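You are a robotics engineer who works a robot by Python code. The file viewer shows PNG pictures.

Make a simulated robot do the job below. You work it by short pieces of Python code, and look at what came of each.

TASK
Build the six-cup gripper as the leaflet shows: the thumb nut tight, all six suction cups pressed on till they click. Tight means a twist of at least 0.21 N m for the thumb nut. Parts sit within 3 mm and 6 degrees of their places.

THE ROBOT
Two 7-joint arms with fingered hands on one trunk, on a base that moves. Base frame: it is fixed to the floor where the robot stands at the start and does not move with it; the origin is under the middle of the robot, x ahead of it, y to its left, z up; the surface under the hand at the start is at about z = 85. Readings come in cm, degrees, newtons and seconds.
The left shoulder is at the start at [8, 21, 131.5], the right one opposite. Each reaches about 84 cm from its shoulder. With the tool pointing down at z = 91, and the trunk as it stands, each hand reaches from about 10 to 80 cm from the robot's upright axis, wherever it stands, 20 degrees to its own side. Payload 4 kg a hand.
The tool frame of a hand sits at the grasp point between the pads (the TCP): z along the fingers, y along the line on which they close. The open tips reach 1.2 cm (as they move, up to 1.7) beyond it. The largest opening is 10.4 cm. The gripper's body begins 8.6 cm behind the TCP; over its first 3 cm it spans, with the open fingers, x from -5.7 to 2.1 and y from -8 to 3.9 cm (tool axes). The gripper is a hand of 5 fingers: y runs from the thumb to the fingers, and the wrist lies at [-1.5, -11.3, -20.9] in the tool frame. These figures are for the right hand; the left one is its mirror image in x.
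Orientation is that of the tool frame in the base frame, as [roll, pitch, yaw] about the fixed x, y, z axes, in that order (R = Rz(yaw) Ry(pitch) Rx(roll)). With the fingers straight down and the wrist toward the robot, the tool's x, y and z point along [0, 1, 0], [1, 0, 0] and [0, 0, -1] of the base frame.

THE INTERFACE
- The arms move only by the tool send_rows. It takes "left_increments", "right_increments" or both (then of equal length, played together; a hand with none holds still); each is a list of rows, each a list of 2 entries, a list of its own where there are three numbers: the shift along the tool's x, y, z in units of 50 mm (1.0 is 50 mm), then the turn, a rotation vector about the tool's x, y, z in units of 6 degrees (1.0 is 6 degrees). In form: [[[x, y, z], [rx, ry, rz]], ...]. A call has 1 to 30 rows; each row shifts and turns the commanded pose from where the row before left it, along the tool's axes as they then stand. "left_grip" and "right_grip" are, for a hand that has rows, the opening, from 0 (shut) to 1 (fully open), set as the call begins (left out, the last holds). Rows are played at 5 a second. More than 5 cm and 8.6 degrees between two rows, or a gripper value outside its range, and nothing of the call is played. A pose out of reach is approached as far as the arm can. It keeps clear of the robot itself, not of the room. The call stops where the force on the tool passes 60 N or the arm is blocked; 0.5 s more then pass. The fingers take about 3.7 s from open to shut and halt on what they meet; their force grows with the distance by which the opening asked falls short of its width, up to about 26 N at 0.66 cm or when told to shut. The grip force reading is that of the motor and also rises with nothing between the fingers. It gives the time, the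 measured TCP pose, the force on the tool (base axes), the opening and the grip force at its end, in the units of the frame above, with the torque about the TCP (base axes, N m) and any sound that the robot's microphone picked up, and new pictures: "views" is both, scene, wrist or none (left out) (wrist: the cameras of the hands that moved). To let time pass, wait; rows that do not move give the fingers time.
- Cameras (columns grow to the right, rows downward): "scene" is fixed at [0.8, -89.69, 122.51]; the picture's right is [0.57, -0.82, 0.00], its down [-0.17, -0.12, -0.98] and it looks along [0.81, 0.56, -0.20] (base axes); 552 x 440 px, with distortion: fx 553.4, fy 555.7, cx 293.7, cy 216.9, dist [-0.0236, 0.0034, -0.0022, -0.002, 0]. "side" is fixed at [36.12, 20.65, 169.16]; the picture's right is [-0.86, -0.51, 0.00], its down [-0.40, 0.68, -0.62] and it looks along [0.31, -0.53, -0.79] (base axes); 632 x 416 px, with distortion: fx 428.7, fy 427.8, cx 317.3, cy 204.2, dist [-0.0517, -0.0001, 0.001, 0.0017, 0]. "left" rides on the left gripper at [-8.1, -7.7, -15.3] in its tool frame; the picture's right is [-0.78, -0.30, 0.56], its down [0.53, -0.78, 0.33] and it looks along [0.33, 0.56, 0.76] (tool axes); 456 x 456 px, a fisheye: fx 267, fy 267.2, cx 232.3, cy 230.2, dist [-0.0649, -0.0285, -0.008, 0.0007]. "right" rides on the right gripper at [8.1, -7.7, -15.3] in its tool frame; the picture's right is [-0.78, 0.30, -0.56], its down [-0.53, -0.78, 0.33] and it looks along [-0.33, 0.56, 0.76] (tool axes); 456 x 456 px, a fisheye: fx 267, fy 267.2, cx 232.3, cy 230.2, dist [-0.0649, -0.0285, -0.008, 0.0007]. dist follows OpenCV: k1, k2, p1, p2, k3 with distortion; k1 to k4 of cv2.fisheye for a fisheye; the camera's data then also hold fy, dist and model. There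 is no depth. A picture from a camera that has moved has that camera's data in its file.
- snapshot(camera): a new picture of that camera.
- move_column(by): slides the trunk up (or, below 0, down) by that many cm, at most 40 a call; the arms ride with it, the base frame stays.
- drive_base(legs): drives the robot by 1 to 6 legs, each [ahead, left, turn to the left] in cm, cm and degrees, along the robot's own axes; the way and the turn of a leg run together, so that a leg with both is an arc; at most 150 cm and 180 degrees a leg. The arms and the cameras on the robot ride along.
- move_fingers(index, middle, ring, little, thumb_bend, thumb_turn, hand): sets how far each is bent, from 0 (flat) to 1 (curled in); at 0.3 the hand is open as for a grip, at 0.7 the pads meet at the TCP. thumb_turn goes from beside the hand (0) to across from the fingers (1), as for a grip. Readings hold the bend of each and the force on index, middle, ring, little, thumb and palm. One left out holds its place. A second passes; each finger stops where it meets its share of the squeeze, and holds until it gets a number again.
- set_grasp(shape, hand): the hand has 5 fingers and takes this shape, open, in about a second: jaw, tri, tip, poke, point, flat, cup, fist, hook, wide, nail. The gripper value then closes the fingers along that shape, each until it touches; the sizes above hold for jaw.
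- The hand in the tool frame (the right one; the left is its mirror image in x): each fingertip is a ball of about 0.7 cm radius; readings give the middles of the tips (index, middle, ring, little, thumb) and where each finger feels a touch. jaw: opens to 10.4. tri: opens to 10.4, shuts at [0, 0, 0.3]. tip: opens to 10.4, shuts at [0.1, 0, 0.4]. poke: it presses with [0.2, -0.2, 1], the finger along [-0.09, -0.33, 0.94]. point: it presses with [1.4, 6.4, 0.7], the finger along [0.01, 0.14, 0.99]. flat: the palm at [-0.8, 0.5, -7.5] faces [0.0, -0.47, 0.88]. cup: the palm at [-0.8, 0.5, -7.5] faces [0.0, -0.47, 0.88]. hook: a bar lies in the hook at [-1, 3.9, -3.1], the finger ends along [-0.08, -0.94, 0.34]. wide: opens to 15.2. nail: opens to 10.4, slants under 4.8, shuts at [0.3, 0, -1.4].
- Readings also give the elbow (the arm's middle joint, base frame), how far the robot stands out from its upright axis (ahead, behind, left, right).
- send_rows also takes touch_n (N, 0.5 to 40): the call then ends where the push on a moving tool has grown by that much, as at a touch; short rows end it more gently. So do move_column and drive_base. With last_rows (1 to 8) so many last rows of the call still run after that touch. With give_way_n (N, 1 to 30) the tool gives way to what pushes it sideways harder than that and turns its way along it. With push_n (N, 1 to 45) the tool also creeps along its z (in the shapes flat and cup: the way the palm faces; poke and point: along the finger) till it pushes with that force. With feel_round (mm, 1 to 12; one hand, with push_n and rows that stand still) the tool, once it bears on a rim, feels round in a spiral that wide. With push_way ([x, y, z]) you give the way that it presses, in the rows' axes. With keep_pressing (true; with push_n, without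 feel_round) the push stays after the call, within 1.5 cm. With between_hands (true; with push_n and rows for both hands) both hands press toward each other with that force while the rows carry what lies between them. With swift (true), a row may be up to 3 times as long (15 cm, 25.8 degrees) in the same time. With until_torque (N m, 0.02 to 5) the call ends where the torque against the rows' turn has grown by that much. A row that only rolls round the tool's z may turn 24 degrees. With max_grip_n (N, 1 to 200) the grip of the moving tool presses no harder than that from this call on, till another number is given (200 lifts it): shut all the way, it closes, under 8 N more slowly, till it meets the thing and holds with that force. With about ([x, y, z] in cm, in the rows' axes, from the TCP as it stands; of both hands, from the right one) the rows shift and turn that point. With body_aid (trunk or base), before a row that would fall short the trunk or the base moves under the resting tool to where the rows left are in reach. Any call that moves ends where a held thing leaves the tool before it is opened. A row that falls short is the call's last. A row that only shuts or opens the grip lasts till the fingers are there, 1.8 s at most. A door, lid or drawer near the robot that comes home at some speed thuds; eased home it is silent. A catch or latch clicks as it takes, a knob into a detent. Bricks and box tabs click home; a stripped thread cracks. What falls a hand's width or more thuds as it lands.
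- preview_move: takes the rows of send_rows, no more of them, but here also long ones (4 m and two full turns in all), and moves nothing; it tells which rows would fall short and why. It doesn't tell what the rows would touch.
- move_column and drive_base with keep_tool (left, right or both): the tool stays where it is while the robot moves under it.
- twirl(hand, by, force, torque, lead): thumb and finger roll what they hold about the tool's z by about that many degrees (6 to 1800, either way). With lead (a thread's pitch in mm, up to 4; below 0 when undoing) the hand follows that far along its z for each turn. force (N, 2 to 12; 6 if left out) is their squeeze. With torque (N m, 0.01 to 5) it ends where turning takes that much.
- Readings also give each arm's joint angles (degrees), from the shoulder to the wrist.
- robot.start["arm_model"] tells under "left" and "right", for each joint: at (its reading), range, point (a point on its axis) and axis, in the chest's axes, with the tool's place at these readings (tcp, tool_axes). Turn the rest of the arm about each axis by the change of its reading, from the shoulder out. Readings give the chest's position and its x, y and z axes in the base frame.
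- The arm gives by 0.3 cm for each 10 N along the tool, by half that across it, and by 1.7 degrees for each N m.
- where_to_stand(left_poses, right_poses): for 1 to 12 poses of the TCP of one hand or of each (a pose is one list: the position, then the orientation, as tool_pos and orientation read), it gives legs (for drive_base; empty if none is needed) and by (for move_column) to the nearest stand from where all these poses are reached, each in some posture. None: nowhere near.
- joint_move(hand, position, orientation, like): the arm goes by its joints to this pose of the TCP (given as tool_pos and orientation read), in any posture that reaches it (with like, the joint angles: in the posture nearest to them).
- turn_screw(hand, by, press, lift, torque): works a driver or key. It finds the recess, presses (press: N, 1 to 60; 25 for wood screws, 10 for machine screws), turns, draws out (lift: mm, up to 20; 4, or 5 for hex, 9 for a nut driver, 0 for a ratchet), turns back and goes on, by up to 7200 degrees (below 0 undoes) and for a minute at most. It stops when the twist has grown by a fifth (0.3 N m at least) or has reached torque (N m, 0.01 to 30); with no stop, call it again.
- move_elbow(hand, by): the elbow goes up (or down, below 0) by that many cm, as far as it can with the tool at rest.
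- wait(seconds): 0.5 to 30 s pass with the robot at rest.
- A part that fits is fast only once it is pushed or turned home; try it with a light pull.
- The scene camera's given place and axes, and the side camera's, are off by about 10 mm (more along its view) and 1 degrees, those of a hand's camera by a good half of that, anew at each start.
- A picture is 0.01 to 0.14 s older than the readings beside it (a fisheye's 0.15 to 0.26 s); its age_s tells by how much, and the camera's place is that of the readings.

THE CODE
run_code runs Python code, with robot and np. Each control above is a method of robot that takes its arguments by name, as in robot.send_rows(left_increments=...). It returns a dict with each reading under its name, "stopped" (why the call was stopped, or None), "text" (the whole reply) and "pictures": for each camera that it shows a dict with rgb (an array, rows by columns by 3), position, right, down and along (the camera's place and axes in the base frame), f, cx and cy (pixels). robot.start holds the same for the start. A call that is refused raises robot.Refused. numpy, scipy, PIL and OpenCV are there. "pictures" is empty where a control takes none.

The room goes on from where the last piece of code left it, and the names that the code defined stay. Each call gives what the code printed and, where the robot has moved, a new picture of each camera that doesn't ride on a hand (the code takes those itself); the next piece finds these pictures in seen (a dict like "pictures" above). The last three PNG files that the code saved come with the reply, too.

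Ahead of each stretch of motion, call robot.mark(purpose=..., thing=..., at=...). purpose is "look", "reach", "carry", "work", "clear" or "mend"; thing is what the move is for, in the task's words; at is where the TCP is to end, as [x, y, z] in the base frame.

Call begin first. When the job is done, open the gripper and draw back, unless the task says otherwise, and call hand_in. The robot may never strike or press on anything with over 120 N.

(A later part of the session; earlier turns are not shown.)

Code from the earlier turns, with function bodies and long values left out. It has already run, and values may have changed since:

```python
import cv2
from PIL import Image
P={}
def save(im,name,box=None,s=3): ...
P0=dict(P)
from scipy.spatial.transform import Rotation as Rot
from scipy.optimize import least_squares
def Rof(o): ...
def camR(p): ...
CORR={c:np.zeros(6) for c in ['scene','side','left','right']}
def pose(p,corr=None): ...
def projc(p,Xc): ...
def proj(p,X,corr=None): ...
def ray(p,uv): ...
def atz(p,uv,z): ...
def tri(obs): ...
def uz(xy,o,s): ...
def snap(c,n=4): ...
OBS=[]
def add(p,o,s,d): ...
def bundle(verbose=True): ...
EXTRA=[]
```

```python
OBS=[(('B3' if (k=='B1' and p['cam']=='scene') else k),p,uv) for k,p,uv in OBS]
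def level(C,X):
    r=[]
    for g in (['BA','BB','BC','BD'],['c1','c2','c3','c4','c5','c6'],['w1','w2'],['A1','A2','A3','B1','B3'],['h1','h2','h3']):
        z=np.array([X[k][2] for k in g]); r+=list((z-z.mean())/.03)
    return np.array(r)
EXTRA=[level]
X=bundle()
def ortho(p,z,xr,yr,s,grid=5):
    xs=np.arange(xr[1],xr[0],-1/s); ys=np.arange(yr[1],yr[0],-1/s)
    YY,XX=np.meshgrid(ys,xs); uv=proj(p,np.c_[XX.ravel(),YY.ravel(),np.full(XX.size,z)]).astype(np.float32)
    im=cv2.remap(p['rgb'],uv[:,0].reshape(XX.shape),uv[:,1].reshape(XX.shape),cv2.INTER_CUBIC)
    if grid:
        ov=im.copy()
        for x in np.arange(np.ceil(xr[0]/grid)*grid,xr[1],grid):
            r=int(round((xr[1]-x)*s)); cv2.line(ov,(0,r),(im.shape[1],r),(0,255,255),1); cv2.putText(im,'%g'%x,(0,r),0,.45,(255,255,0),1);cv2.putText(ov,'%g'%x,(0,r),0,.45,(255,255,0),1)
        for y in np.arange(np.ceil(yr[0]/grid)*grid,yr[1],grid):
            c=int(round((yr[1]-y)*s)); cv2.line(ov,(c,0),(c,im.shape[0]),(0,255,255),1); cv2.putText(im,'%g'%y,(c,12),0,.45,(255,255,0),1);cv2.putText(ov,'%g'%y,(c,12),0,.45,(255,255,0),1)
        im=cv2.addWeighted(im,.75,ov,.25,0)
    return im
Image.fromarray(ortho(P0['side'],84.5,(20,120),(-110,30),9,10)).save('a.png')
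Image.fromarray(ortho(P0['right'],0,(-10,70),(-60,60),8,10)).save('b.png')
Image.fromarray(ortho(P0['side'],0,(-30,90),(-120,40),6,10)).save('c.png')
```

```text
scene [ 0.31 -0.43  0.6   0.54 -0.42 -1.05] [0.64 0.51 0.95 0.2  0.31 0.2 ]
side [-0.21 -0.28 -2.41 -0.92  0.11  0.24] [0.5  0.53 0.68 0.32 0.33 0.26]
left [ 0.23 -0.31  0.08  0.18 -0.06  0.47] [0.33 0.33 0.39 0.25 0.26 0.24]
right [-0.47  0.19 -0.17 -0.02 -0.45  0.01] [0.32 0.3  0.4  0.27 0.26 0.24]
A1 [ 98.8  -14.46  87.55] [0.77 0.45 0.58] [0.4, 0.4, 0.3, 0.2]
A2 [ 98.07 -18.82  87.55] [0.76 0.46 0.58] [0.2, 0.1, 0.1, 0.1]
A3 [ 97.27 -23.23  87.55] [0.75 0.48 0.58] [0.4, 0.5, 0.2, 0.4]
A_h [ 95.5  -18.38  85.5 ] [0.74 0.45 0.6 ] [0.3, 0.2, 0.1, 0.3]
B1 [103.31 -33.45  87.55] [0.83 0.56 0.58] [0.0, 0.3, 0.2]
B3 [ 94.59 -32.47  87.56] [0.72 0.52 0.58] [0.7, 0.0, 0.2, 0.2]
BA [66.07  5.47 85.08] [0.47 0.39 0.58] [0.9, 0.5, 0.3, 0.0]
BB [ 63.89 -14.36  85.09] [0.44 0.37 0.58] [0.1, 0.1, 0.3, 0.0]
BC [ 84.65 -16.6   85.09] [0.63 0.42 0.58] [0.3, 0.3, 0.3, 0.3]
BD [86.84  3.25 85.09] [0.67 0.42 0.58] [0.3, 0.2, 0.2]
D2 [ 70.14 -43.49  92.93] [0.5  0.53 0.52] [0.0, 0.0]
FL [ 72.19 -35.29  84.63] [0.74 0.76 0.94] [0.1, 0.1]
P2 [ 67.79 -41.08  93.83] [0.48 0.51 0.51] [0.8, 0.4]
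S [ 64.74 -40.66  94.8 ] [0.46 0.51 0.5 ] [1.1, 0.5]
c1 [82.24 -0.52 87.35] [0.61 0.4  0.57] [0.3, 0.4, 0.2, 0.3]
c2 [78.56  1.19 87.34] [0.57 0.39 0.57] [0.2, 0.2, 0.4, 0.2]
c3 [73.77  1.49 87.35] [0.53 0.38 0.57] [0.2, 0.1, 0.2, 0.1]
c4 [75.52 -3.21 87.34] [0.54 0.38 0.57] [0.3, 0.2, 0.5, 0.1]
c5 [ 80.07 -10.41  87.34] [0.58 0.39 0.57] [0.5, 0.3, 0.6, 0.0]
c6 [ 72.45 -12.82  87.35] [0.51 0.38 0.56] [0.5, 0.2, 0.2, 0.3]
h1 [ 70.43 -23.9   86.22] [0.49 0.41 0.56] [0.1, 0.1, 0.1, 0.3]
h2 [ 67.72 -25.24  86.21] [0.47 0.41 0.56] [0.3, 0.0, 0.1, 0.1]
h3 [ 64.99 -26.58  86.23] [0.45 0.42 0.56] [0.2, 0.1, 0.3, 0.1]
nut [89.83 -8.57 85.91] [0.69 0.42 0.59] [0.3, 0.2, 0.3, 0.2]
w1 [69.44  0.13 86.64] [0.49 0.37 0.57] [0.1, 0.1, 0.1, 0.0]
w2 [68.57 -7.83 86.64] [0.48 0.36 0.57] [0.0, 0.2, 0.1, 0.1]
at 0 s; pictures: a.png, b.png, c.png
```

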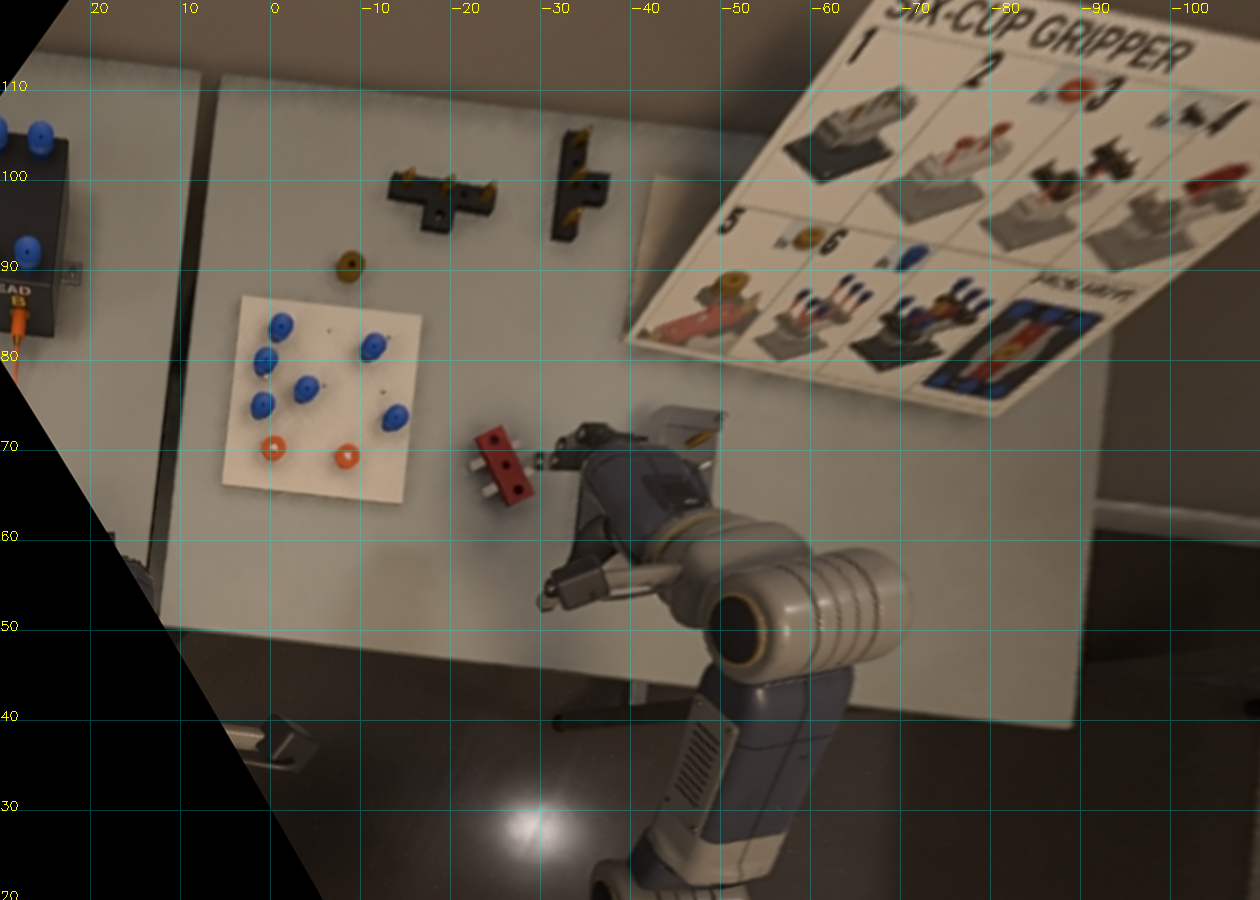

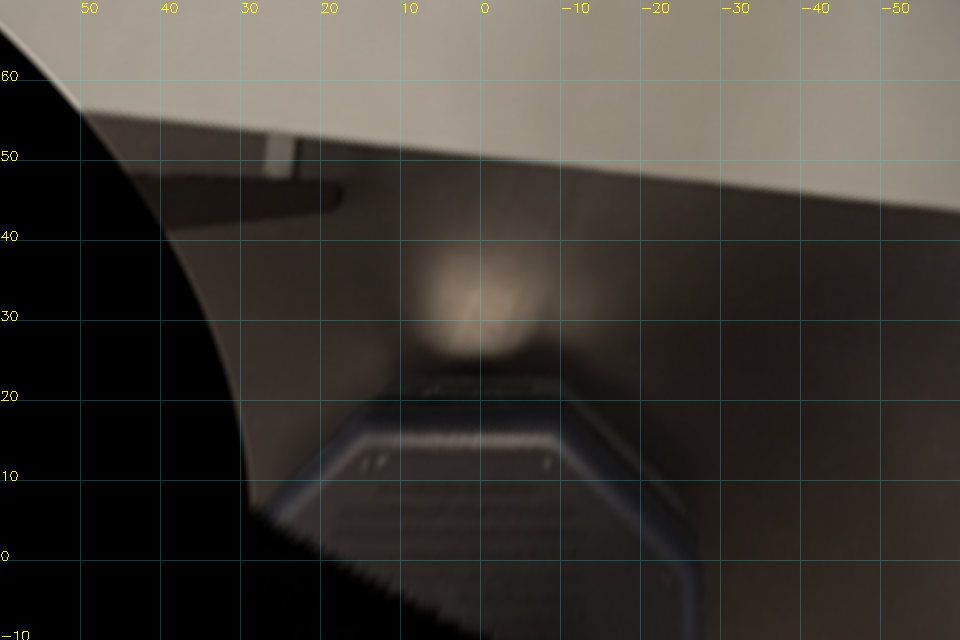

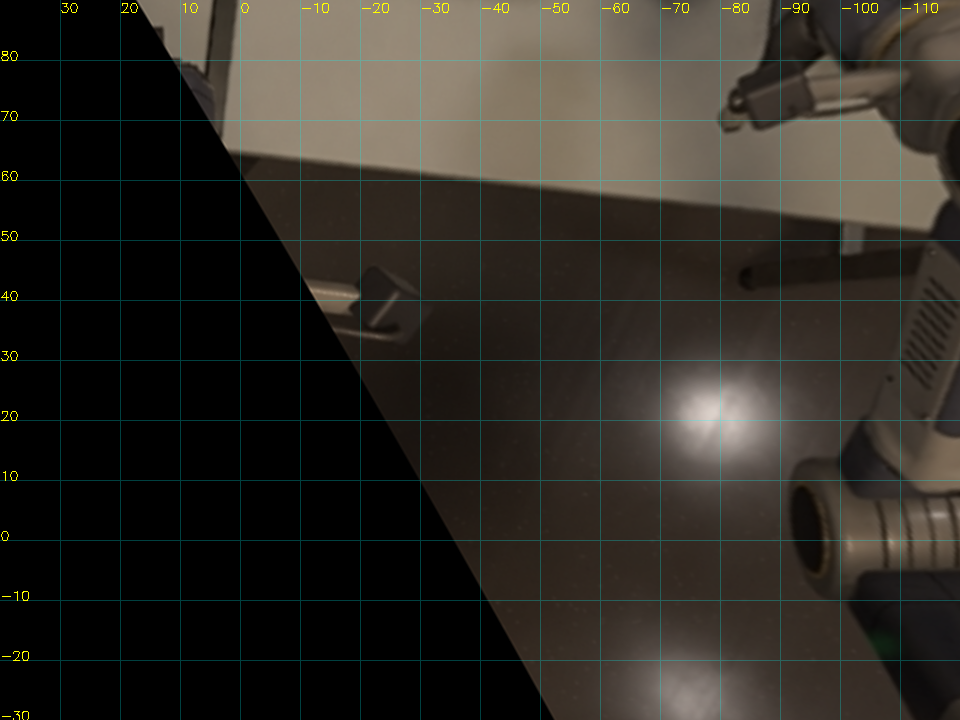

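```python
AM=robot.start['arm_model']
def fk(q,h='right'):
    m=AM[h]; R=np.eye(3); t=np.zeros(3); pts=[]
    for i in range(7):
        a=np.array(m['axis'][i]);a=a/np.linalg.norm(a); p=np.array(m['point'][i])
        pts.append(R@p+t)
        Ri=Rot.from_rotvec(a*np.radians(q[i]-m['at'][i])).as_matrix()
        t=t+R@(p-Ri@p); R=R@Ri
    return R@np.array(m['tcp'])+t, R@np.array(m['tool_axes']).T, pts
def Rpsi(psi): return Rof([180,0,90+psi])
def ik(pos,Rt,stand,h='right',q0=None):
    bx,by,hd,cz=stand; Rb=Rof([0,0,hd]); p=Rb.T@(np.array(pos)-[bx,by,cz]); R=Rb.T@Rt
    rg=np.array(AM[h]['range']); mid=rg.mean(1); hw=(rg[:,1]-rg[:,0])/2
    def f(q):
        a,b,_=fk(q,h); return np.r_[(a-p)*3,Rot.from_matrix(b.T@R).as_rotvec()*100,((q-mid)/hw)**4*.5]
    s=least_squares(f,np.array(AM[h]['at']) if q0 is None else q0,bounds=(rg[:,0],rg[:,1]),max_nfev=80)
    return s.x,np.linalg.norm(s.fun[:6])/3,np.min(np.minimum(s.x-rg[:,0],rg[:,1]-s.x)),Rb@fk(s.x,h)[2][3]+[bx,by,cz]
T=[('w1',(69.4,0,87),45),('P1',(61.7,-40.3,93),83),('P1hi',(61.7,-40.3,100),83),('P1/45',(61.7,-40.3,98),45),('near0',(59,-36,99),0),('A80',(95.5,-18.4,85.5),80),('A-10',(97,-18.4,85.5),-10),('B',(98.7,-35.5,85.5),-6),('pl',(67.7,-25.2,86),116),('nut',(90,-8.6,85.6),45),('c1',(82,-.5,87),45)]
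for st in [(22,-15,0,131.5),(26,-15,10,131.5),(26,-15,20,131.5),(24,-12,25,131.5),(24,-12,25,125)]:
    print(st)
    for n,p,psi in T:
        q,e,m,el=ik(p,Rpsi(psi),st); print('  ',n,q.round(0),round(e,2),round(m),el.round(0))
print(robot.where_to_stand(right_poses=[list(p)+[180,0,90+psi] for n,p,psi in T]))
save(P0['scene']['rgb'],'a.png',(0,280,260,440),4)
im=P0['left']['rgb']; save((255*(im/255.)**.5).astype(np.uint8),'b.png',(200,200,456,456),4)
```

```text
(22, -15, 0, 131.5)
   w1 [-10.  36. -53.  65.  20. -53.  14.] 0.0 62 [ 47. -35. 107.]
   P1 [ 77.  58. -96.  89.  94. -72. -75.] 0.0 30 [ 33. -61. 116.]
   P1hi [ 77.  67. -92.  96. 101. -75. -68.] 0.0 30 [ 34. -63. 120.]
   P1/45 [ 79.  19. -60. 110.  49. -95. -47.] 0.0 20 [ 30. -45. 103.]
   near0 [ 24.  -9. -18. 131.   2. -86.  -7.] 0.0 16 [ 24. -34. 102.]
   A80 [ -7.  68.  70.   2. -28. -56. -93.] 8.71 0 [ 57. -31. 120.]
   A-10 [-19.  65.  52.   2. -79. -34.  46.] 3.61 0 [ 55. -26. 118.]
   B [ -1.  65.  61.   2. -67. -28.  10.] 2.67 0 [ 57. -34. 118.]
   pl [ 32.  53. -85.  57.  94. -77. -97.] 0.0 38 [ 49. -50. 114.]
   nut [-20.  65.  59.   2. -31. -34. -45.] 1.61 0 [ 54. -25. 118.]
   c1 [-25.  53. -21.  26.  27. -42. -16.] 0.0 24 [ 51. -27. 112.]
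(26, -15, 10, 131.5)
   w1 [  3.  22. -51.  82.   8. -59.  15.] 0.0 56 [ 47. -35. 103.]
   P1 [  95.   15.  -58.  101.   53. -115.  -91.] 0.0 0 [ 36. -41. 102.]
   P1hi [ 101.   77. -105.  108.  109.  -66.  -74.] 0.0 6 [ 35. -64. 125.]
   P1/45 [  55.    1.   -5.  120.   40. -112.  -67.] 0.0 3 [ 36. -33. 101.]
   near0 [  4. -29.  17. 142.  12. -76.  -5.] 0.0 5 [ 21. -36. 106.]
   A80 [  4.  66.  58.   2. -16. -61. -95.] 2.74 0 [ 64. -30. 118.]
   A-10 [ -2.  50. -25.  30.  -7. -49.  47.] 0.0 28 [ 59. -31. 111.]
   B [ 17.  46. -16.  35.   4. -44.  12.] 0.0 33 [ 57. -37. 109.]
   pl [ 59.  49. -95.  78.  88. -75. -91.] 0.0 40 [ 50. -53. 112.]
   nut [  4.  46. -39.  41.  39. -45. -21.] 0.0 39 [ 58. -34. 110.]
   c1 [ -4.  38. -38.  56.  22. -51.  -0.] 0.0 54 [ 54. -31. 107.]
(26, -15, 20, 131.5)
   w1 [  8.  11. -40.  90.   2. -61.   8.] 0.0 54 [ 45. -32. 102.]
   P1 [ 107.   18.  -59.   98.   54. -115.  -93.] 2.88 0 [ 39. -40. 103.]
   P1hi [ 107.   33.  -64.  106.   74. -115.  -74.] 2.83 0 [ 39. -48. 106.]
   P1/45 [-31. -39.  78. 122.  70. -85. -52.] 0.0 25 [ 27. -46. 108.]
   near0 [ 35. -36.  14. 144.  23. -75. -23.] 0.0 3 [ 22. -27. 108.]
   A80 [ 18.  64.  -8.   2.  48. -64. -95.] 0.2 0 [ 67. -31. 117.]
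   A-10 [  7.  39. -10.  46. -16. -54.  38.] 0.0 44 [ 57. -29. 107.]
   B [ 27.  38.  -6.  47.   1. -49.   4.] 0.0 45 [ 57. -35. 107.]
   pl [ 81.  35. -87.  84.  72. -89. -94.] 0.0 26 [ 47. -48. 107.]
   nut [ 21.  38. -40.  55.  35. -50. -19.] 0.0 53 [ 58. -34. 107.]
   c1 [ 13.  32. -44.  68.  20. -55.   2.] 0.0 60 [ 55. -32. 105.]
(24, -12, 25, 131.5)
   w1 [ 23.   5. -40.  95.   5. -62.  -3.] 0.0 52 [ 41. -29. 102.]
   P1 [ 107.   23.  -51.   91.   55. -115.  -98.] 3.36 0 [ 40. -38. 103.]
   P1hi [ 107.   38.  -58.   96.   75. -115.  -80.] 4.46 0 [ 41. -45. 107.]
   P1/45 [ 107.    7.  -31.  113.   46. -115.  -74.] 1.46 0 [ 39. -30. 102.]
   near0 [ 22. -33.  39. 139.  36. -78. -22.] 0.0 8 [ 22. -27. 107.]
   A80 [ 27.  64.  -2.   2.  42. -66. -99.] 0.62 0 [ 66. -29. 117.]
   A-10 [ 17.  38.  -9.  48. -13. -53.  31.] 0.0 46 [ 57. -26. 107.]
   B [ 33.  41.   5.  43.   1. -47.  -7.] 0.0 41 [ 58. -30. 108.]
   pl [  86.   59. -109.   82.   99.  -70.  -98.] 0.0 21 [ 51. -51. 116.]
   nut [ 36.  39. -49.  57.  42. -50. -22.] 0.0 55 [ 57. -33. 107.]
   c1 [ 30.  30. -51.  72.  25. -55.  -3.] 0.0 60 [ 54. -30. 105.]
(24, -12, 25, 125)
   w1 [ 37.  14. -59. 104.   9. -74.   6.] 0.0 41 [ 45. -31.  96.]
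   P1 [ 107.   37.  -58.   96.   74. -115.  -81.] 4.45 0 [ 41. -45. 100.]
   P1hi [ 107.   49.  -58.  102.   90. -115.  -67.] 4.03 0 [ 41. -50. 105.]
   P1/45 [-39. -47. 101. 119.  83. -93. -47.] 0.0 19 [ 29. -47. 104.]
   near0 [-13. -39.  75. 146.  48. -87.  -2.] 0.0 1 [ 24. -38. 102.]
   A80 [ 36.  64. -51.  21.  83. -71. -84.] 0.0 19 [ 66. -34. 111.]
   A-10 [ 11.  39.   3.  59. -16. -63.  24.] 0.0 52 [ 57. -24. 100.]
   B [ 32.  42.   5.  54.   0. -59.  -6.] 0.0 52 [ 58. -30. 101.]
   pl [  87.   65. -105.   91.  102.  -75.  -91.] 0.0 20 [ 51. -53. 113.]
   nut [ 41.  44. -56.  66.  44. -58. -14.] 0.0 57 [ 59. -35. 103.]
   c1 [ 31.  35. -51.  81.  26. -66.   1.] 0.0 49 [ 56. -31. 100.]
{'stopped': None, 'text': 'legs: [[30.0, -15.0, 0.0], [0.0, 0.0, 60.0]]\nby: 0.0', 'legs': [[30.0, -15.0, 0.0], [0.0, 0.0, 60.0]], 'by': 0.0, 'pictures': {}}
at 0 s; pictures: scene, side, a.png, b.png
```

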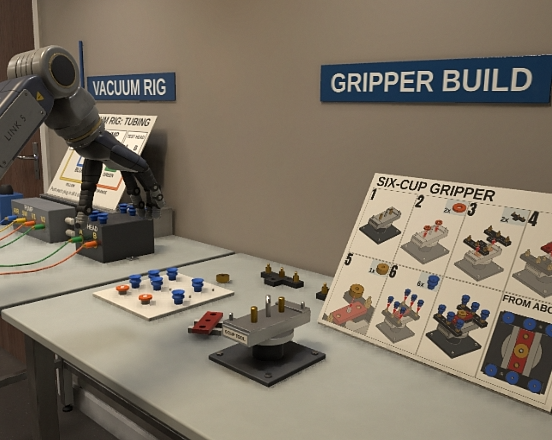

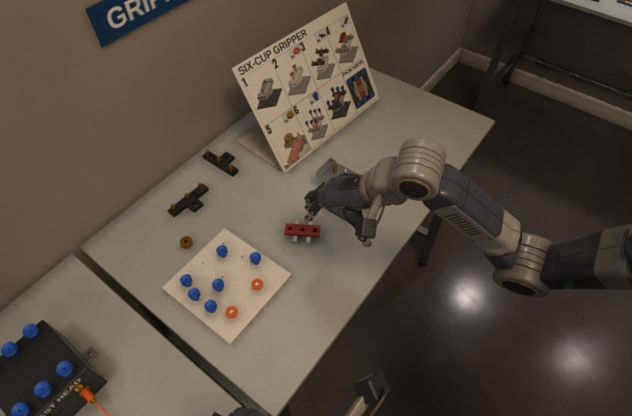

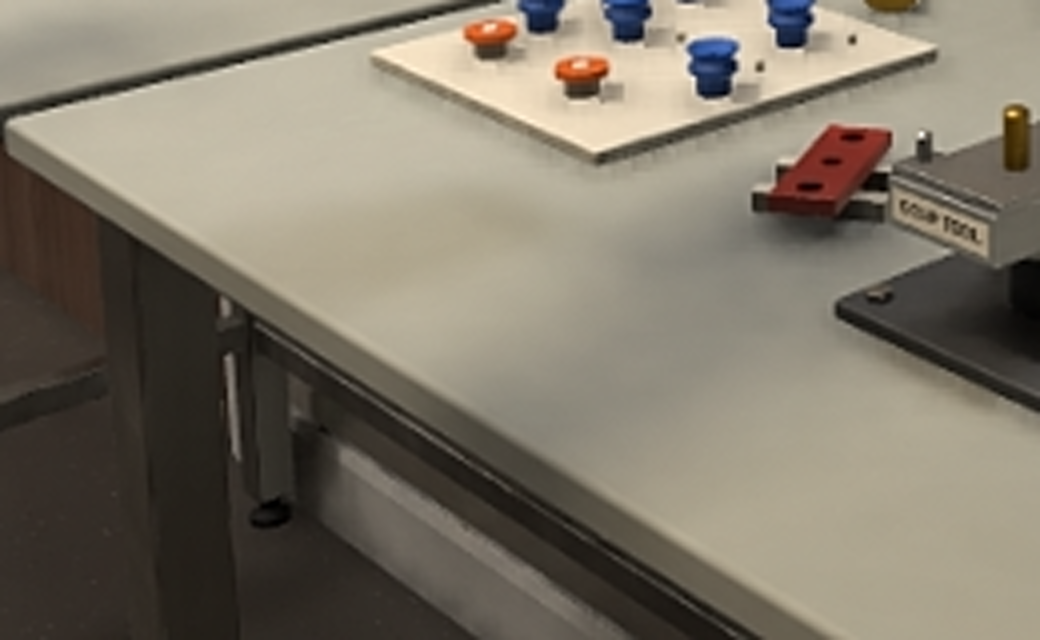

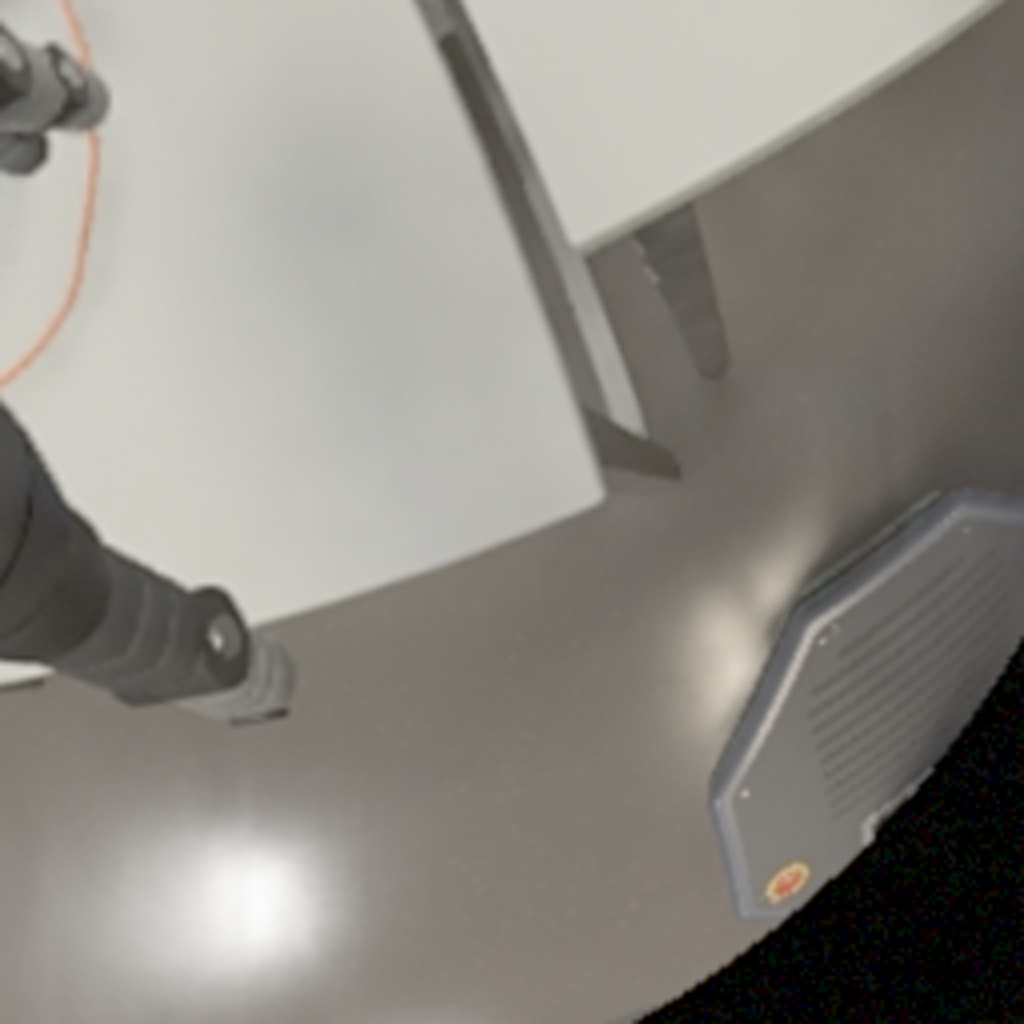

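```python
T2=[t for t in T if t[0] in('P1','P1hi','P1/45','A80','A-10','B','pl','c1')]
import time
t0=time.time()
for bx,by,hd in [(28,-20,10),(28,-20,20),(27,-25,10),(27,-25,20),(27,-25,30),(27,-30,20),(27,-30,30),(26,-35,30),(26,-35,40)]:
  for cz in (131.5,123):
    out=[]
    for n,p,psi in T2:
        q,e,m,el=ik(p,Rpsi(psi),(bx,by,hd,cz),q0=np.array([60,55,-90,80,80,-70,-60.]) if psi>40 else None); out.append('%s %.1f/%d/%d'%(n,e,m,el[2]))
    print((bx,by,hd,cz),' | '.join(out))
print(time.time()-t0)
```

```text
(28, -20, 10, 131.5) P1 0.0/15/128 | P1hi 0.0/12/132 | P1/45 0.0/12/136 | A80 1.7/0/117 | A-10 0.0/28/111 | B 0.0/41/108 | pl 0.0/41/110 | c1 0.0/49/110
(28, -20, 10, 123) P1 0.0/11/124 | P1hi 0.0/7/111 | P1/45 0.0/0/94 | A80 0.0/12/110 | A-10 0.0/43/101 | B 0.0/51/99 | pl 0.0/41/107 | c1 0.0/57/105
(28, -20, 20, 131.5) P1 0.0/5/133 | P1hi 0.0/1/139 | P1/45 0.0/1/142 | A80 0.0/15/114 | A-10 0.0/44/107 | B 0.0/52/105 | pl 0.0/32/111 | c1 0.0/61/108
(28, -20, 20, 123) P1 0.0/0/131 | P1hi 0.6/0/99 | P1/45 3.2/0/95 | A80 0.0/34/108 | A-10 0.0/44/99 | B 0.0/48/97 | pl 0.0/33/108 | c1 0.0/53/103
(27, -25, 10, 131.5) P1 0.0/20/124 | P1hi 0.0/19/128 | P1/45 0.0/16/131 | A80 3.3/0/118 | A-10 0.0/3/116 | B 0.0/34/109 | pl 0.0/43/109 | c1 0.0/33/113
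(27, -25, 10, 123) P1 0.0/18/120 | P1hi 0.0/17/113 | P1/45 0.0/9/126 | A80 0.8/0/112 | A-10 0.0/29/105 | B 0.0/48/100 | pl 0.0/42/106 | c1 0.0/47/108
(27, -25, 20, 131.5) P1 0.0/11/131 | P1hi 0.0/8/136 | P1/45 0.0/5/138 | A80 0.5/0/116 | A-10 0.0/31/109 | B 0.0/48/106 | pl 0.0/42/109 | c1 0.0/49/111
(27, -25, 20, 123) P1 0.0/6/129 | P1hi 0.0/1/103 | P1/45 1.1/0/94 | A80 0.0/24/108 | A-10 0.0/45/101 | B 0.0/49/98 | pl 0.0/43/106 | c1 0.0/57/105
(27, -25, 30, 131.5) P1 0.0/0/135 | P1hi 0.0/0/143 | P1/45 1.5/0/142 | A80 0.0/24/112 | A-10 0.0/46/106 | B 0.0/57/104 | pl 0.0/25/113 | c1 0.0/61/108
(27, -25, 30, 123) P1 0.0/0/137 | P1hi 3.2/0/99 | P1/45 5.4/0/95 | A80 0.0/41/107 | A-10 0.0/49/100 | B 0.0/47/97 | pl 0.0/26/109 | c1 0.0/52/104
(27, -30, 20, 131.5) P1 0.0/14/128 | P1hi 0.0/15/133 | P1/45 0.0/9/132 | A80 1.5/0/117 | A-10 0.0/16/113 | B 0.0/44/106 | pl 0.0/44/108 | c1 0.0/34/113
(27, -30, 20, 123) P1 0.0/14/125 | P1hi 0.0/8/108 | P1/45 0.0/1/129 | A80 0.0/15/109 | A-10 0.0/35/103 | B 0.0/49/99 | pl 0.0/44/105 | c1 0.0/48/107
(27, -30, 30, 131.5) P1 0.0/3/134 | P1hi 0.0/4/140 | P1/45 0.0/0/137 | A80 0.0/16/113 | A-10 0.0/37/108 | B 0.0/55/104 | pl 0.0/33/109 | c1 0.0/50/110
(27, -30, 30, 123) P1 0.0/2/132 | P1hi 0.5/0/97 | P1/45 3.2/0/94 | A80 0.0/35/107 | A-10 0.0/51/101 | B 0.0/46/97 | pl 0.0/35/105 | c1 0.0/56/106
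(26, -35, 30, 131.5) P1 0.0/9/130 | P1hi 0.0/13/136 | P1/45 0.0/5/132 | A80 0.8/0/116 | A-10 0.0/17/112 | B 0.0/48/106 | pl 0.0/45/107 | c1 0.0/32/113
(26, -35, 30, 123) P1 0.0/12/128 | P1hi 0.0/3/102 | P1/45 0.8/0/131 | A80 0.0/22/108 | A-10 0.0/36/104 | B 0.0/47/98 | pl 0.0/45/104 | c1 0.0/46/107
(26, -35, 40, 131.5) P1 0.0/0/134 | P1hi 0.0/1/142 | P1/45 0.8/0/135 | A80 0.0/21/113 | A-10 0.0/37/108 | B 0.0/58/104 | pl 0.0/27/111 | c1 0.0/48/110
(26, -35, 40, 123) P1 0.0/0/134 | P1hi 1.9/0/97 | P1/45 4.2/0/94 | A80 0.0/38/107 | A-10 0.0/46/100 | B 0.0/45/96 | pl 0.0/29/106 | c1 0.0/54/105
11.390022277832031
at 0 s; pictures: none, as the robot has not moved
```

```python
LAST={'r':robot.start}
LOG=[]
def show(r,h='right',tips=False):
    LAST['r']=r
    print('t',r['time'],'stop:',r['stopped'],'pos',r[h+'_tool_pos'],'ori',r[h+'_orientation'],'F',r[h+'_contact_force'],'T',r[h+'_wrist_torque'],'w',r[h+'_width'],'gf',r[h+'_grasp_force'],'ff',r[h+'_finger forces'])
    if tips: print(np.array(r[h+'_fingertips']).tolist(),r[h+'_bend'])
    for k in r:
        if k not in robot.start: print('   ',k,':',r[k])
    print('    q',r[h+'_joint angles'],'chest',r['chest position'])
robot.mark(purpose='reach',thing='first washer',at=[68.6,-7.8,86.7])
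r=robot.set_grasp(shape='tip',hand='right'); show(r,tips=True)
print(r['text'])
p=snap('right'); P1=p
print(p['position'],p['position']-np.array(r['right_tool_pos']))
save(p['rgb'],'a.png',None,2)
```

```text
t 0.9 stop: None pos [55.35, -18.02, 106.0] ori [-179.9, 0.0, 90.0] F [-0.3, -0.1, -0.1] T [-0.02, 0.0, 0.02] w 10.33 gf 0.1 ff [0.0, 0.0, 0.0, 0.0, 0.0, 0.0]
[[0.1, 5.84, 0.29], [-0.95, -0.37, -4.32], [-2.57, -0.8, -4.97], [-3.56, -1.0, -5.56], [-0.06, -5.86, 0.28]] [0.31, 0.9, 0.92, 0.92, 0.3, 0.97]
    q [19.0, 36.8, -28.7, 98.6, 10.5, -94.2, 14.6] chest [0.33, 0.0, 131.56]
time: 0.9
left_tool_pos: [45.4, 18.46, 110.58]
left_orientation: [-179.9, 0.0, 90.1]
left_contact_force: [-0.1, -0.2, 0.0]
left_wrist_torque: [0.02, 0.01, -0.02]
left_width: 10.36
left_grasp_force: 0.0
left_shape: jaw
left_bend: [0.3, 0.3, 0.3, 0.3, 0.3, 0.97]
left_finger forces: [0.1, 0.0, 0.0, 0.0, 0.1, 0.1]
left_fingertips: [[-0.63, 5.75, 0.3], [1.05, 5.92, 0.41], [2.81, 5.97, 0.03], [4.29, 5.71, -1.91], [-0.06, -5.8, 0.05]]
left_joint angles: [-3.7, 29.6, 1.7, 121.6, -2.2, -114.2, 0.4]
left_elbow: [20.74, 20.21, 104.45]
right_tool_pos: [55.35, -18.02, 106.0]
right_orientation: [-179.9, 0.0, 90.0]
right_contact_force: [-0.3, -0.1, -0.1]
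right_wrist_torque: [-0.02, 0.0, 0.02]
right_width: 10.33
right_grasp_force: 0.1
right_shape: tip
right_bend: [0.31, 0.9, 0.92, 0.92, 0.3, 0.97]
right_finger forces: [0.0, 0.0, 0.0, 0.0, 0.0, 0.0]
right_fingertips: [[0.1, 5.84, 0.29], [-0.95, -0.37, -4.32], [-2.57, -0.8, -4.97], [-3.56, -1.0, -5.56], [-0.06, -5.86, 0.28]]
right_joint angles: [19.0, 36.8, -28.7, 98.6, 10.5, -94.2, 14.6]
right_elbow: [23.5, -27.41, 106.25]
trunk travel left (down, up): [-69.0, 15.0]
robot x, y, heading: [-0.19, -0.18, 0.0]
stands out: [62.1, 27.0, 27.8, 33.3]
chest position: [0.33, 0.0, 131.56]
chest axes: [[1.0, 0.0, -0.0025], [0.0, 1.0, 0.0001], [0.0025, -0.0001, 1.0]]
[ 47.85  -9.83 121.19] [-7.5   8.19 15.19]
at 1 s; pictures: scene, side, a.png
```

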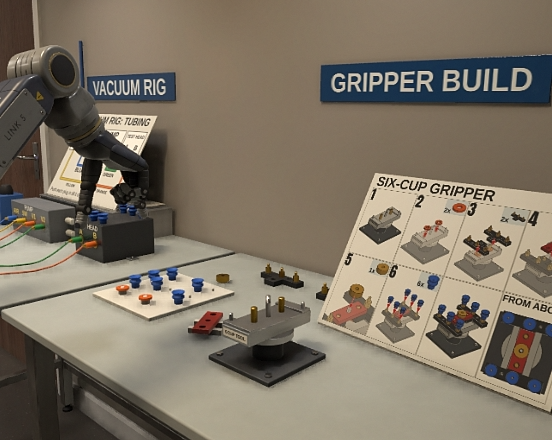

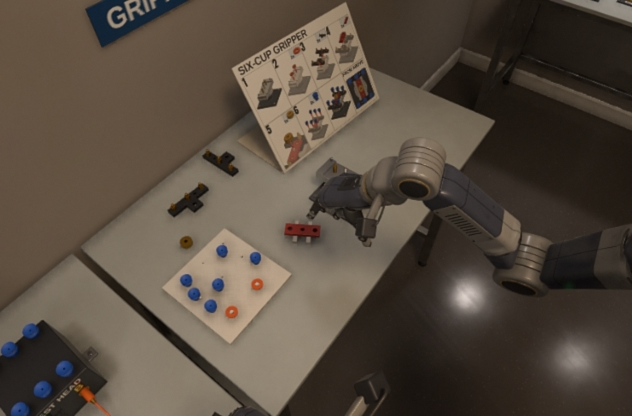

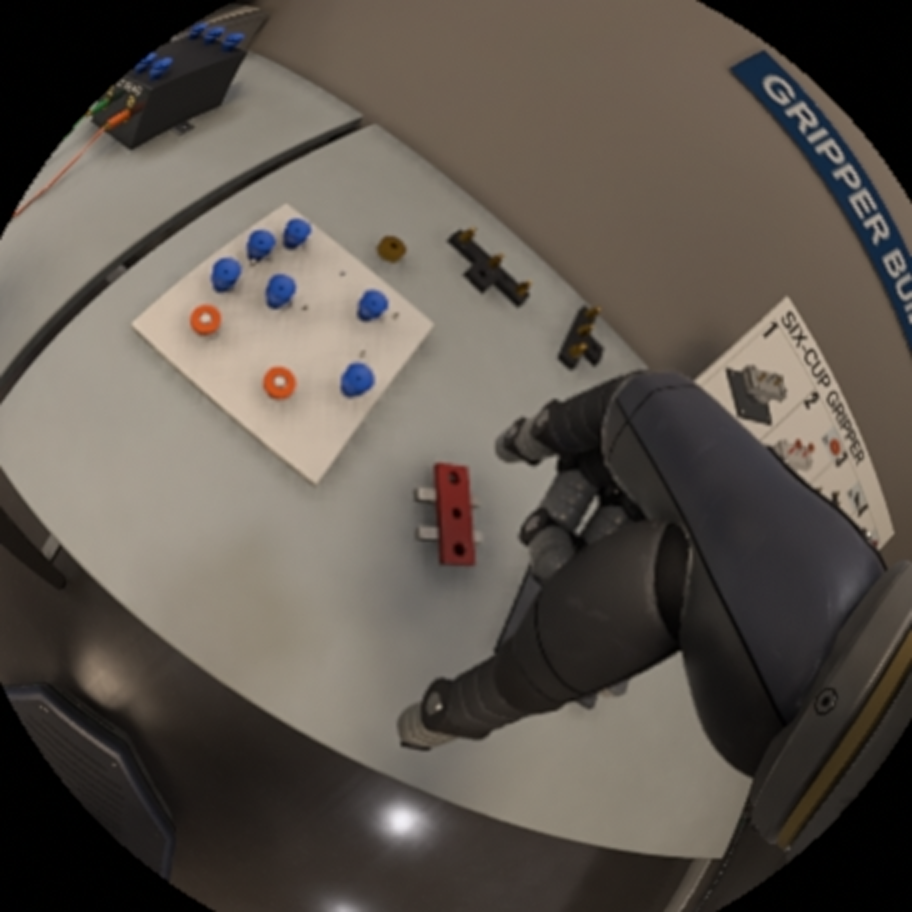

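```python
from scipy.interpolate import PchipInterpolator
CMD={'p':np.array([55.36,-18.02,105.98]),'R':Rof([-179.9,0,90])}
def resync(r=None):
    r=r or LAST['r']; CMD['p']=np.array(r['right_tool_pos'],float); CMD['R']=Rof(r['right_orientation'])
def mkrows(poses,p=None,R=None):
    p=CMD['p'] if p is None else p; R=CMD['R'] if R is None else R; rows=[]
    for q,Q in poses:
        rows.append([(R.T@(q-p)/5).tolist(),(np.degrees(Rot.from_matrix(R.T@Q).as_rotvec())/6).tolist()]); p,R=q,Q
    return rows
def plan(way,R1=None,v=3.0,w=7.0,rot=(0,1),nmin=2):
    R0=CMD['R']; R1=R0 if R1 is None else (Rpsi(R1) if np.isscalar(R1) else R1)
    W=np.array([CMD['p']]+[np.array(x,float) for x in way]); d=np.maximum(np.linalg.norm(np.diff(W,axis=0),axis=1),1e-6)
    s=np.r_[0,np.cumsum(d)]/d.sum(); f=PchipInterpolator(s,W); rv=Rot.from_matrix(R0.T@R1).as_rotvec()
    for n in range(nmin,31):
        t=np.arange(n+1)/n; u=.5*t+.5*(3*t**2-2*t**3) if n<5 else .2*t+.8*(3*t**2-2*t**3)
        a=np.clip((t-rot[0])/(rot[1]-rot[0]),0,1); a=.6*a+.4*(3*a**2-2*a**3)
        pts=f(u)
        if np.linalg.norm(np.diff(pts,axis=0),axis=1).max()<=v and np.diff(a).max()*np.degrees(np.linalg.norm(rv))<=w: break
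    return [(pts[i],R0@Rot.from_rotvec(rv*a[i]).as_matrix()) for i in range(1,n+1)]
def run(poses,grip=None,tips=False,**kw):
    if grip is not None: kw['right_grip']=float(grip)
    r=robot.send_rows(right_increments=mkrows(poses),**kw); show(r,tips=tips)
    CMD['p'],CMD['R']=poses[-1]
    print('    err',np.array(r['right_tool_pos'])-CMD['p'],np.degrees(Rot.from_matrix(Rof(r['right_orientation'])@CMD['R'].T).as_rotvec()))
    extra=[l for l in r['text'].split('\n') if l.split(':')[0] not in r]
    if extra: print('   ',extra)
    if r['stopped'] or 'push_n' in kw or 'give_way_n' in kw: resync(r)
    LOG.append(r); return r
def go(way,R1=None,grip=None,v=3.0,w=7.0,rot=(0,1),nmin=2,**kw): return run(plan(way,R1,v,w,rot,nmin),grip,**kw)
def hold(n,grip=None,**kw): return run([(CMD['p'],CMD['R'])]*n,grip,**kw)
def prev(poses): print(robot.preview_move(right_increments=mkrows(poses))['text'])
def G(wd): return wd/10.4
def hsnap():
    p=snap('right'); r=LAST['r']; p['tcp']=np.array(r['right_tool_pos']); p['Rt']=Rof(r['right_orientation']); p['tips']=np.array(r['right_fingertips'])
    return p
prev([(np.array(a,float),Rpsi(b)) for a,b in [((68.6,-7.8,91),10),((68.6,-7.8,86.5),10),((68,-41,98),-50),((69.4,0.1,91),15),((69.4,0.1,86.5),15),((61.7,-40.3,98),-50)]])
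robot.mark(purpose='reach',thing='first washer',at=[68.6,-7.8,86.7])
r=go([(68.6,-7.8,91)],10,grip=G(4.0),v=2.6,tips=True)
p=P2=hsnap(); print(p['Rt'].T@(p['position']-p['tcp']))
def mark(p,pts,box,s,name,col=(0,255,0)):
    a=cv2.resize(p['rgb'][box[1]:box[3],box[0]:box[2]],None,fx=s,fy=s,interpolation=cv2.INTER_CUBIC)
    for k,x in pts.items():
        u=(proj(p,x)[0]-box[:2]+.5)*s-.5
        if np.abs(u).max()<5000:
            u=tuple(int(round(i)) for i in u); cv2.drawMarker(a,u,col,cv2.MARKER_CROSS,9,1); cv2.putText(a,k,(u[0]+6,u[1]-6),0,.4,col,1)
    Image.fromarray(a).save(name)
def tipsW(p): return {'i':p['tcp']+p['Rt']@p['tips'][0],'t':p['tcp']+p['Rt']@p['tips'][4]}
mark(p,{**X,**tipsW(p)},(60,40,400,380),4,'a.png')
```

```text
every row is in reach
right fingertips at the last pose, as now bent (base frame): [[65.5, -44.6, 97.7], [60.7, -40.5, 102.3], [59.2, -41.2, 103.0], [58.3, -41.8, 103.5], [57.9, -35.7, 97.8]]
t 4.4 stop: None pos [68.62, -7.7, 91.11] ori [-180.0, 0.0, 99.9] F [-0.2, -0.7, 0.2] T [-0.01, 0.01, -0.02] w 3.88 gf 0.1 ff [0.0, 0.0, 0.0, 0.1, 0.0, 0.0]
[[0.03, 2.7, 0.42], [-0.9, -0.43, -4.71], [-2.54, -0.65, -5.48], [-3.57, -0.83, -6.2], [0.02, -2.82, 0.33]] [0.54, 0.93, 0.95, 0.96, 0.55, 1.0]
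    right joints allow a turn about the tool's z of : [60.0, -50.0]
    q [0.5, 48.8, -30.0, 45.0, 14.2, -53.3, 12.9] chest [0.39, 0.04, 131.56]
    err [0.02 0.1  0.11] [-0.   0.  -0.1]
[  8.06  -7.66 -15.09]
at 4 s; pictures: scene, side, a.png
```

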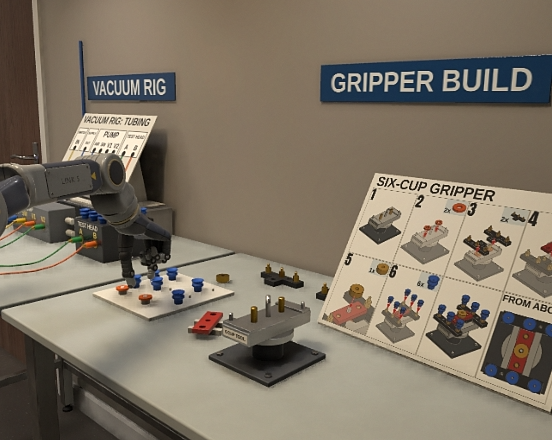

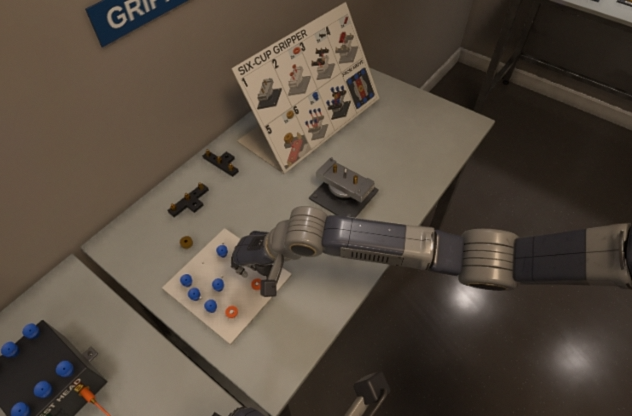

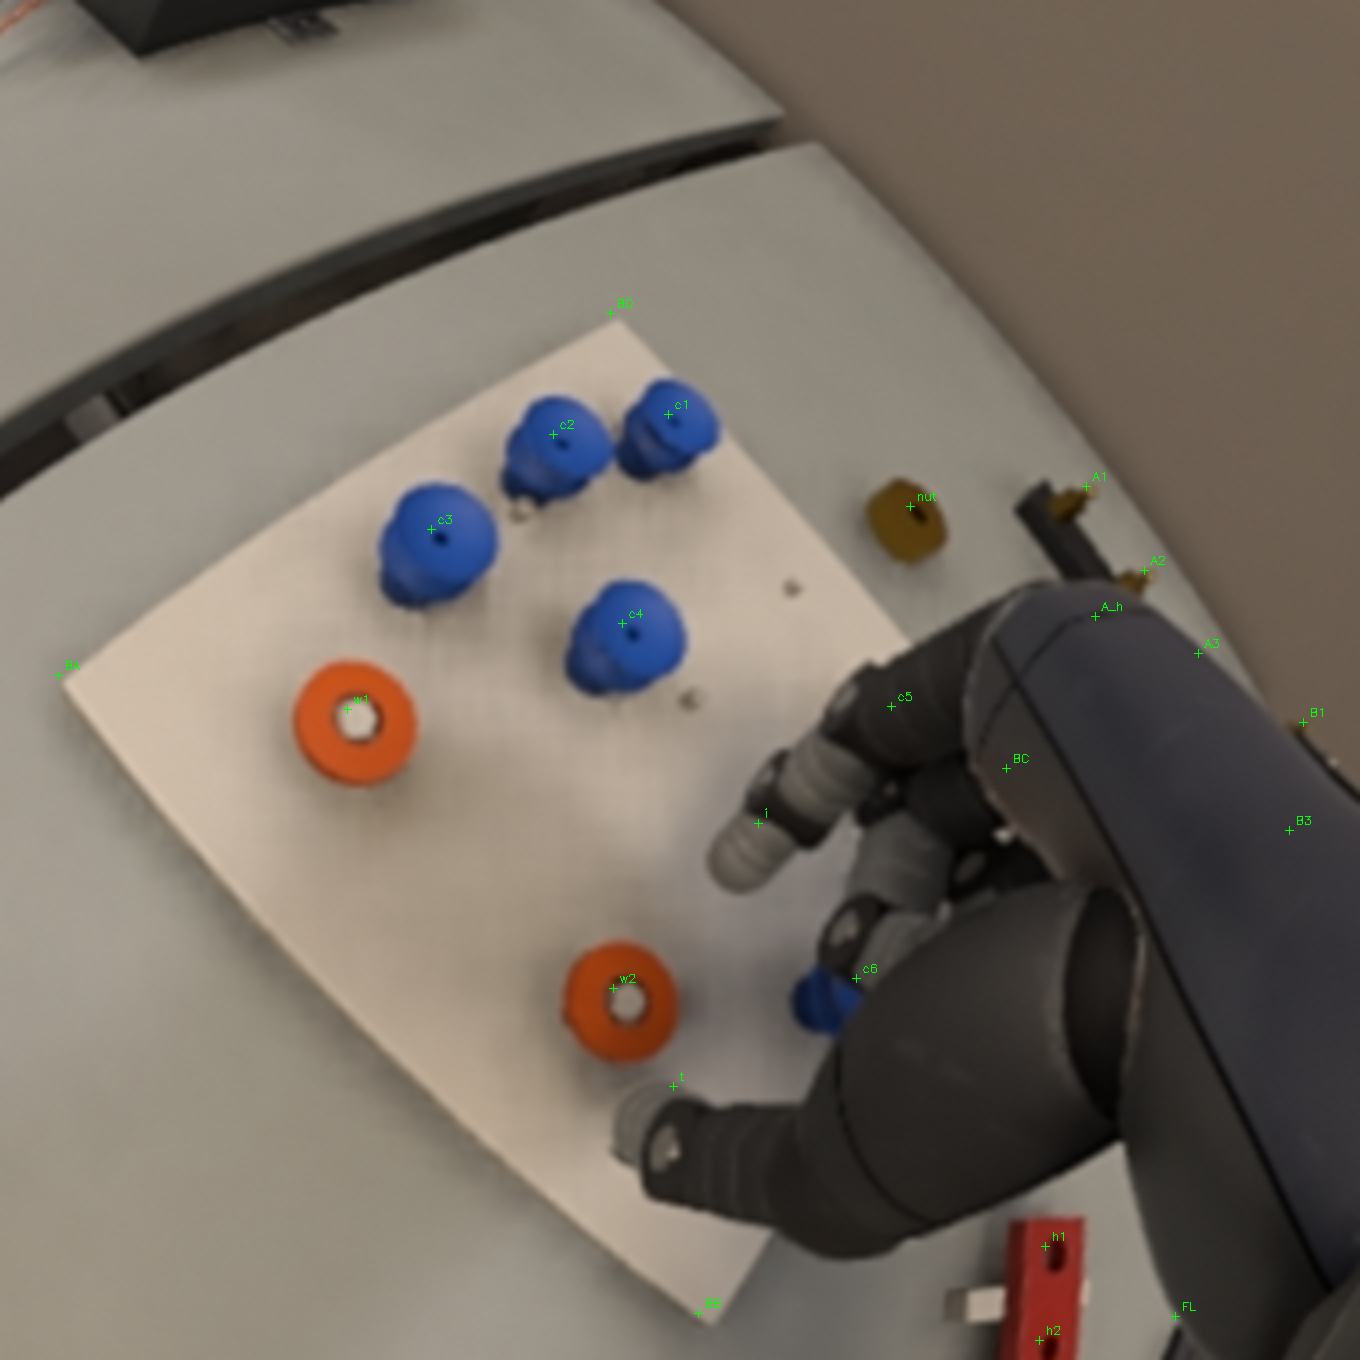

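```python
S2=snap('side',6); C2=snap('scene',6); L2=snap('left',6)
def crop(p,box,s,g=1.0,grid=False):
    a=p['rgb'][box[1]:box[3],box[0]:box[2]]
    a=(255*(a/255.)**g).astype(np.uint8)
    return cv2.resize(a,None,fx=s,fy=s,interpolation=cv2.INTER_CUBIC)
def tile(ims,name,cols):
    h=max(i.shape[0] for i in ims); w=max(i.shape[1] for i in ims); rows=-(-len(ims)//cols)
    o=np.zeros((h*rows,w*cols,3),np.uint8)
    for k,i in enumerate(ims): o[(k//cols)*h:(k//cols)*h+i.shape[0],(k%cols)*w:(k%cols)*w+i.shape[1]]=i
    Image.fromarray(o).save(name)
tile([crop(P1,(235,195,285,245),10,.7),crop(P1,(190,335,240,385),10,.7),crop(P2,(225,225,275,275),10,.7),crop(P2,(200,300,250,350),10,.7)],'a.png',2)
tile([crop(S2,(300,145,390,225),12,.8)],'b.png',1)
tile([crop(C2,(105,235,195,315),7,.8),crop(L2,(340,60,430,140),7,.8)],'c.png',2)
```

```text
at 4 s; pictures: a.png, b.png, c.png
```

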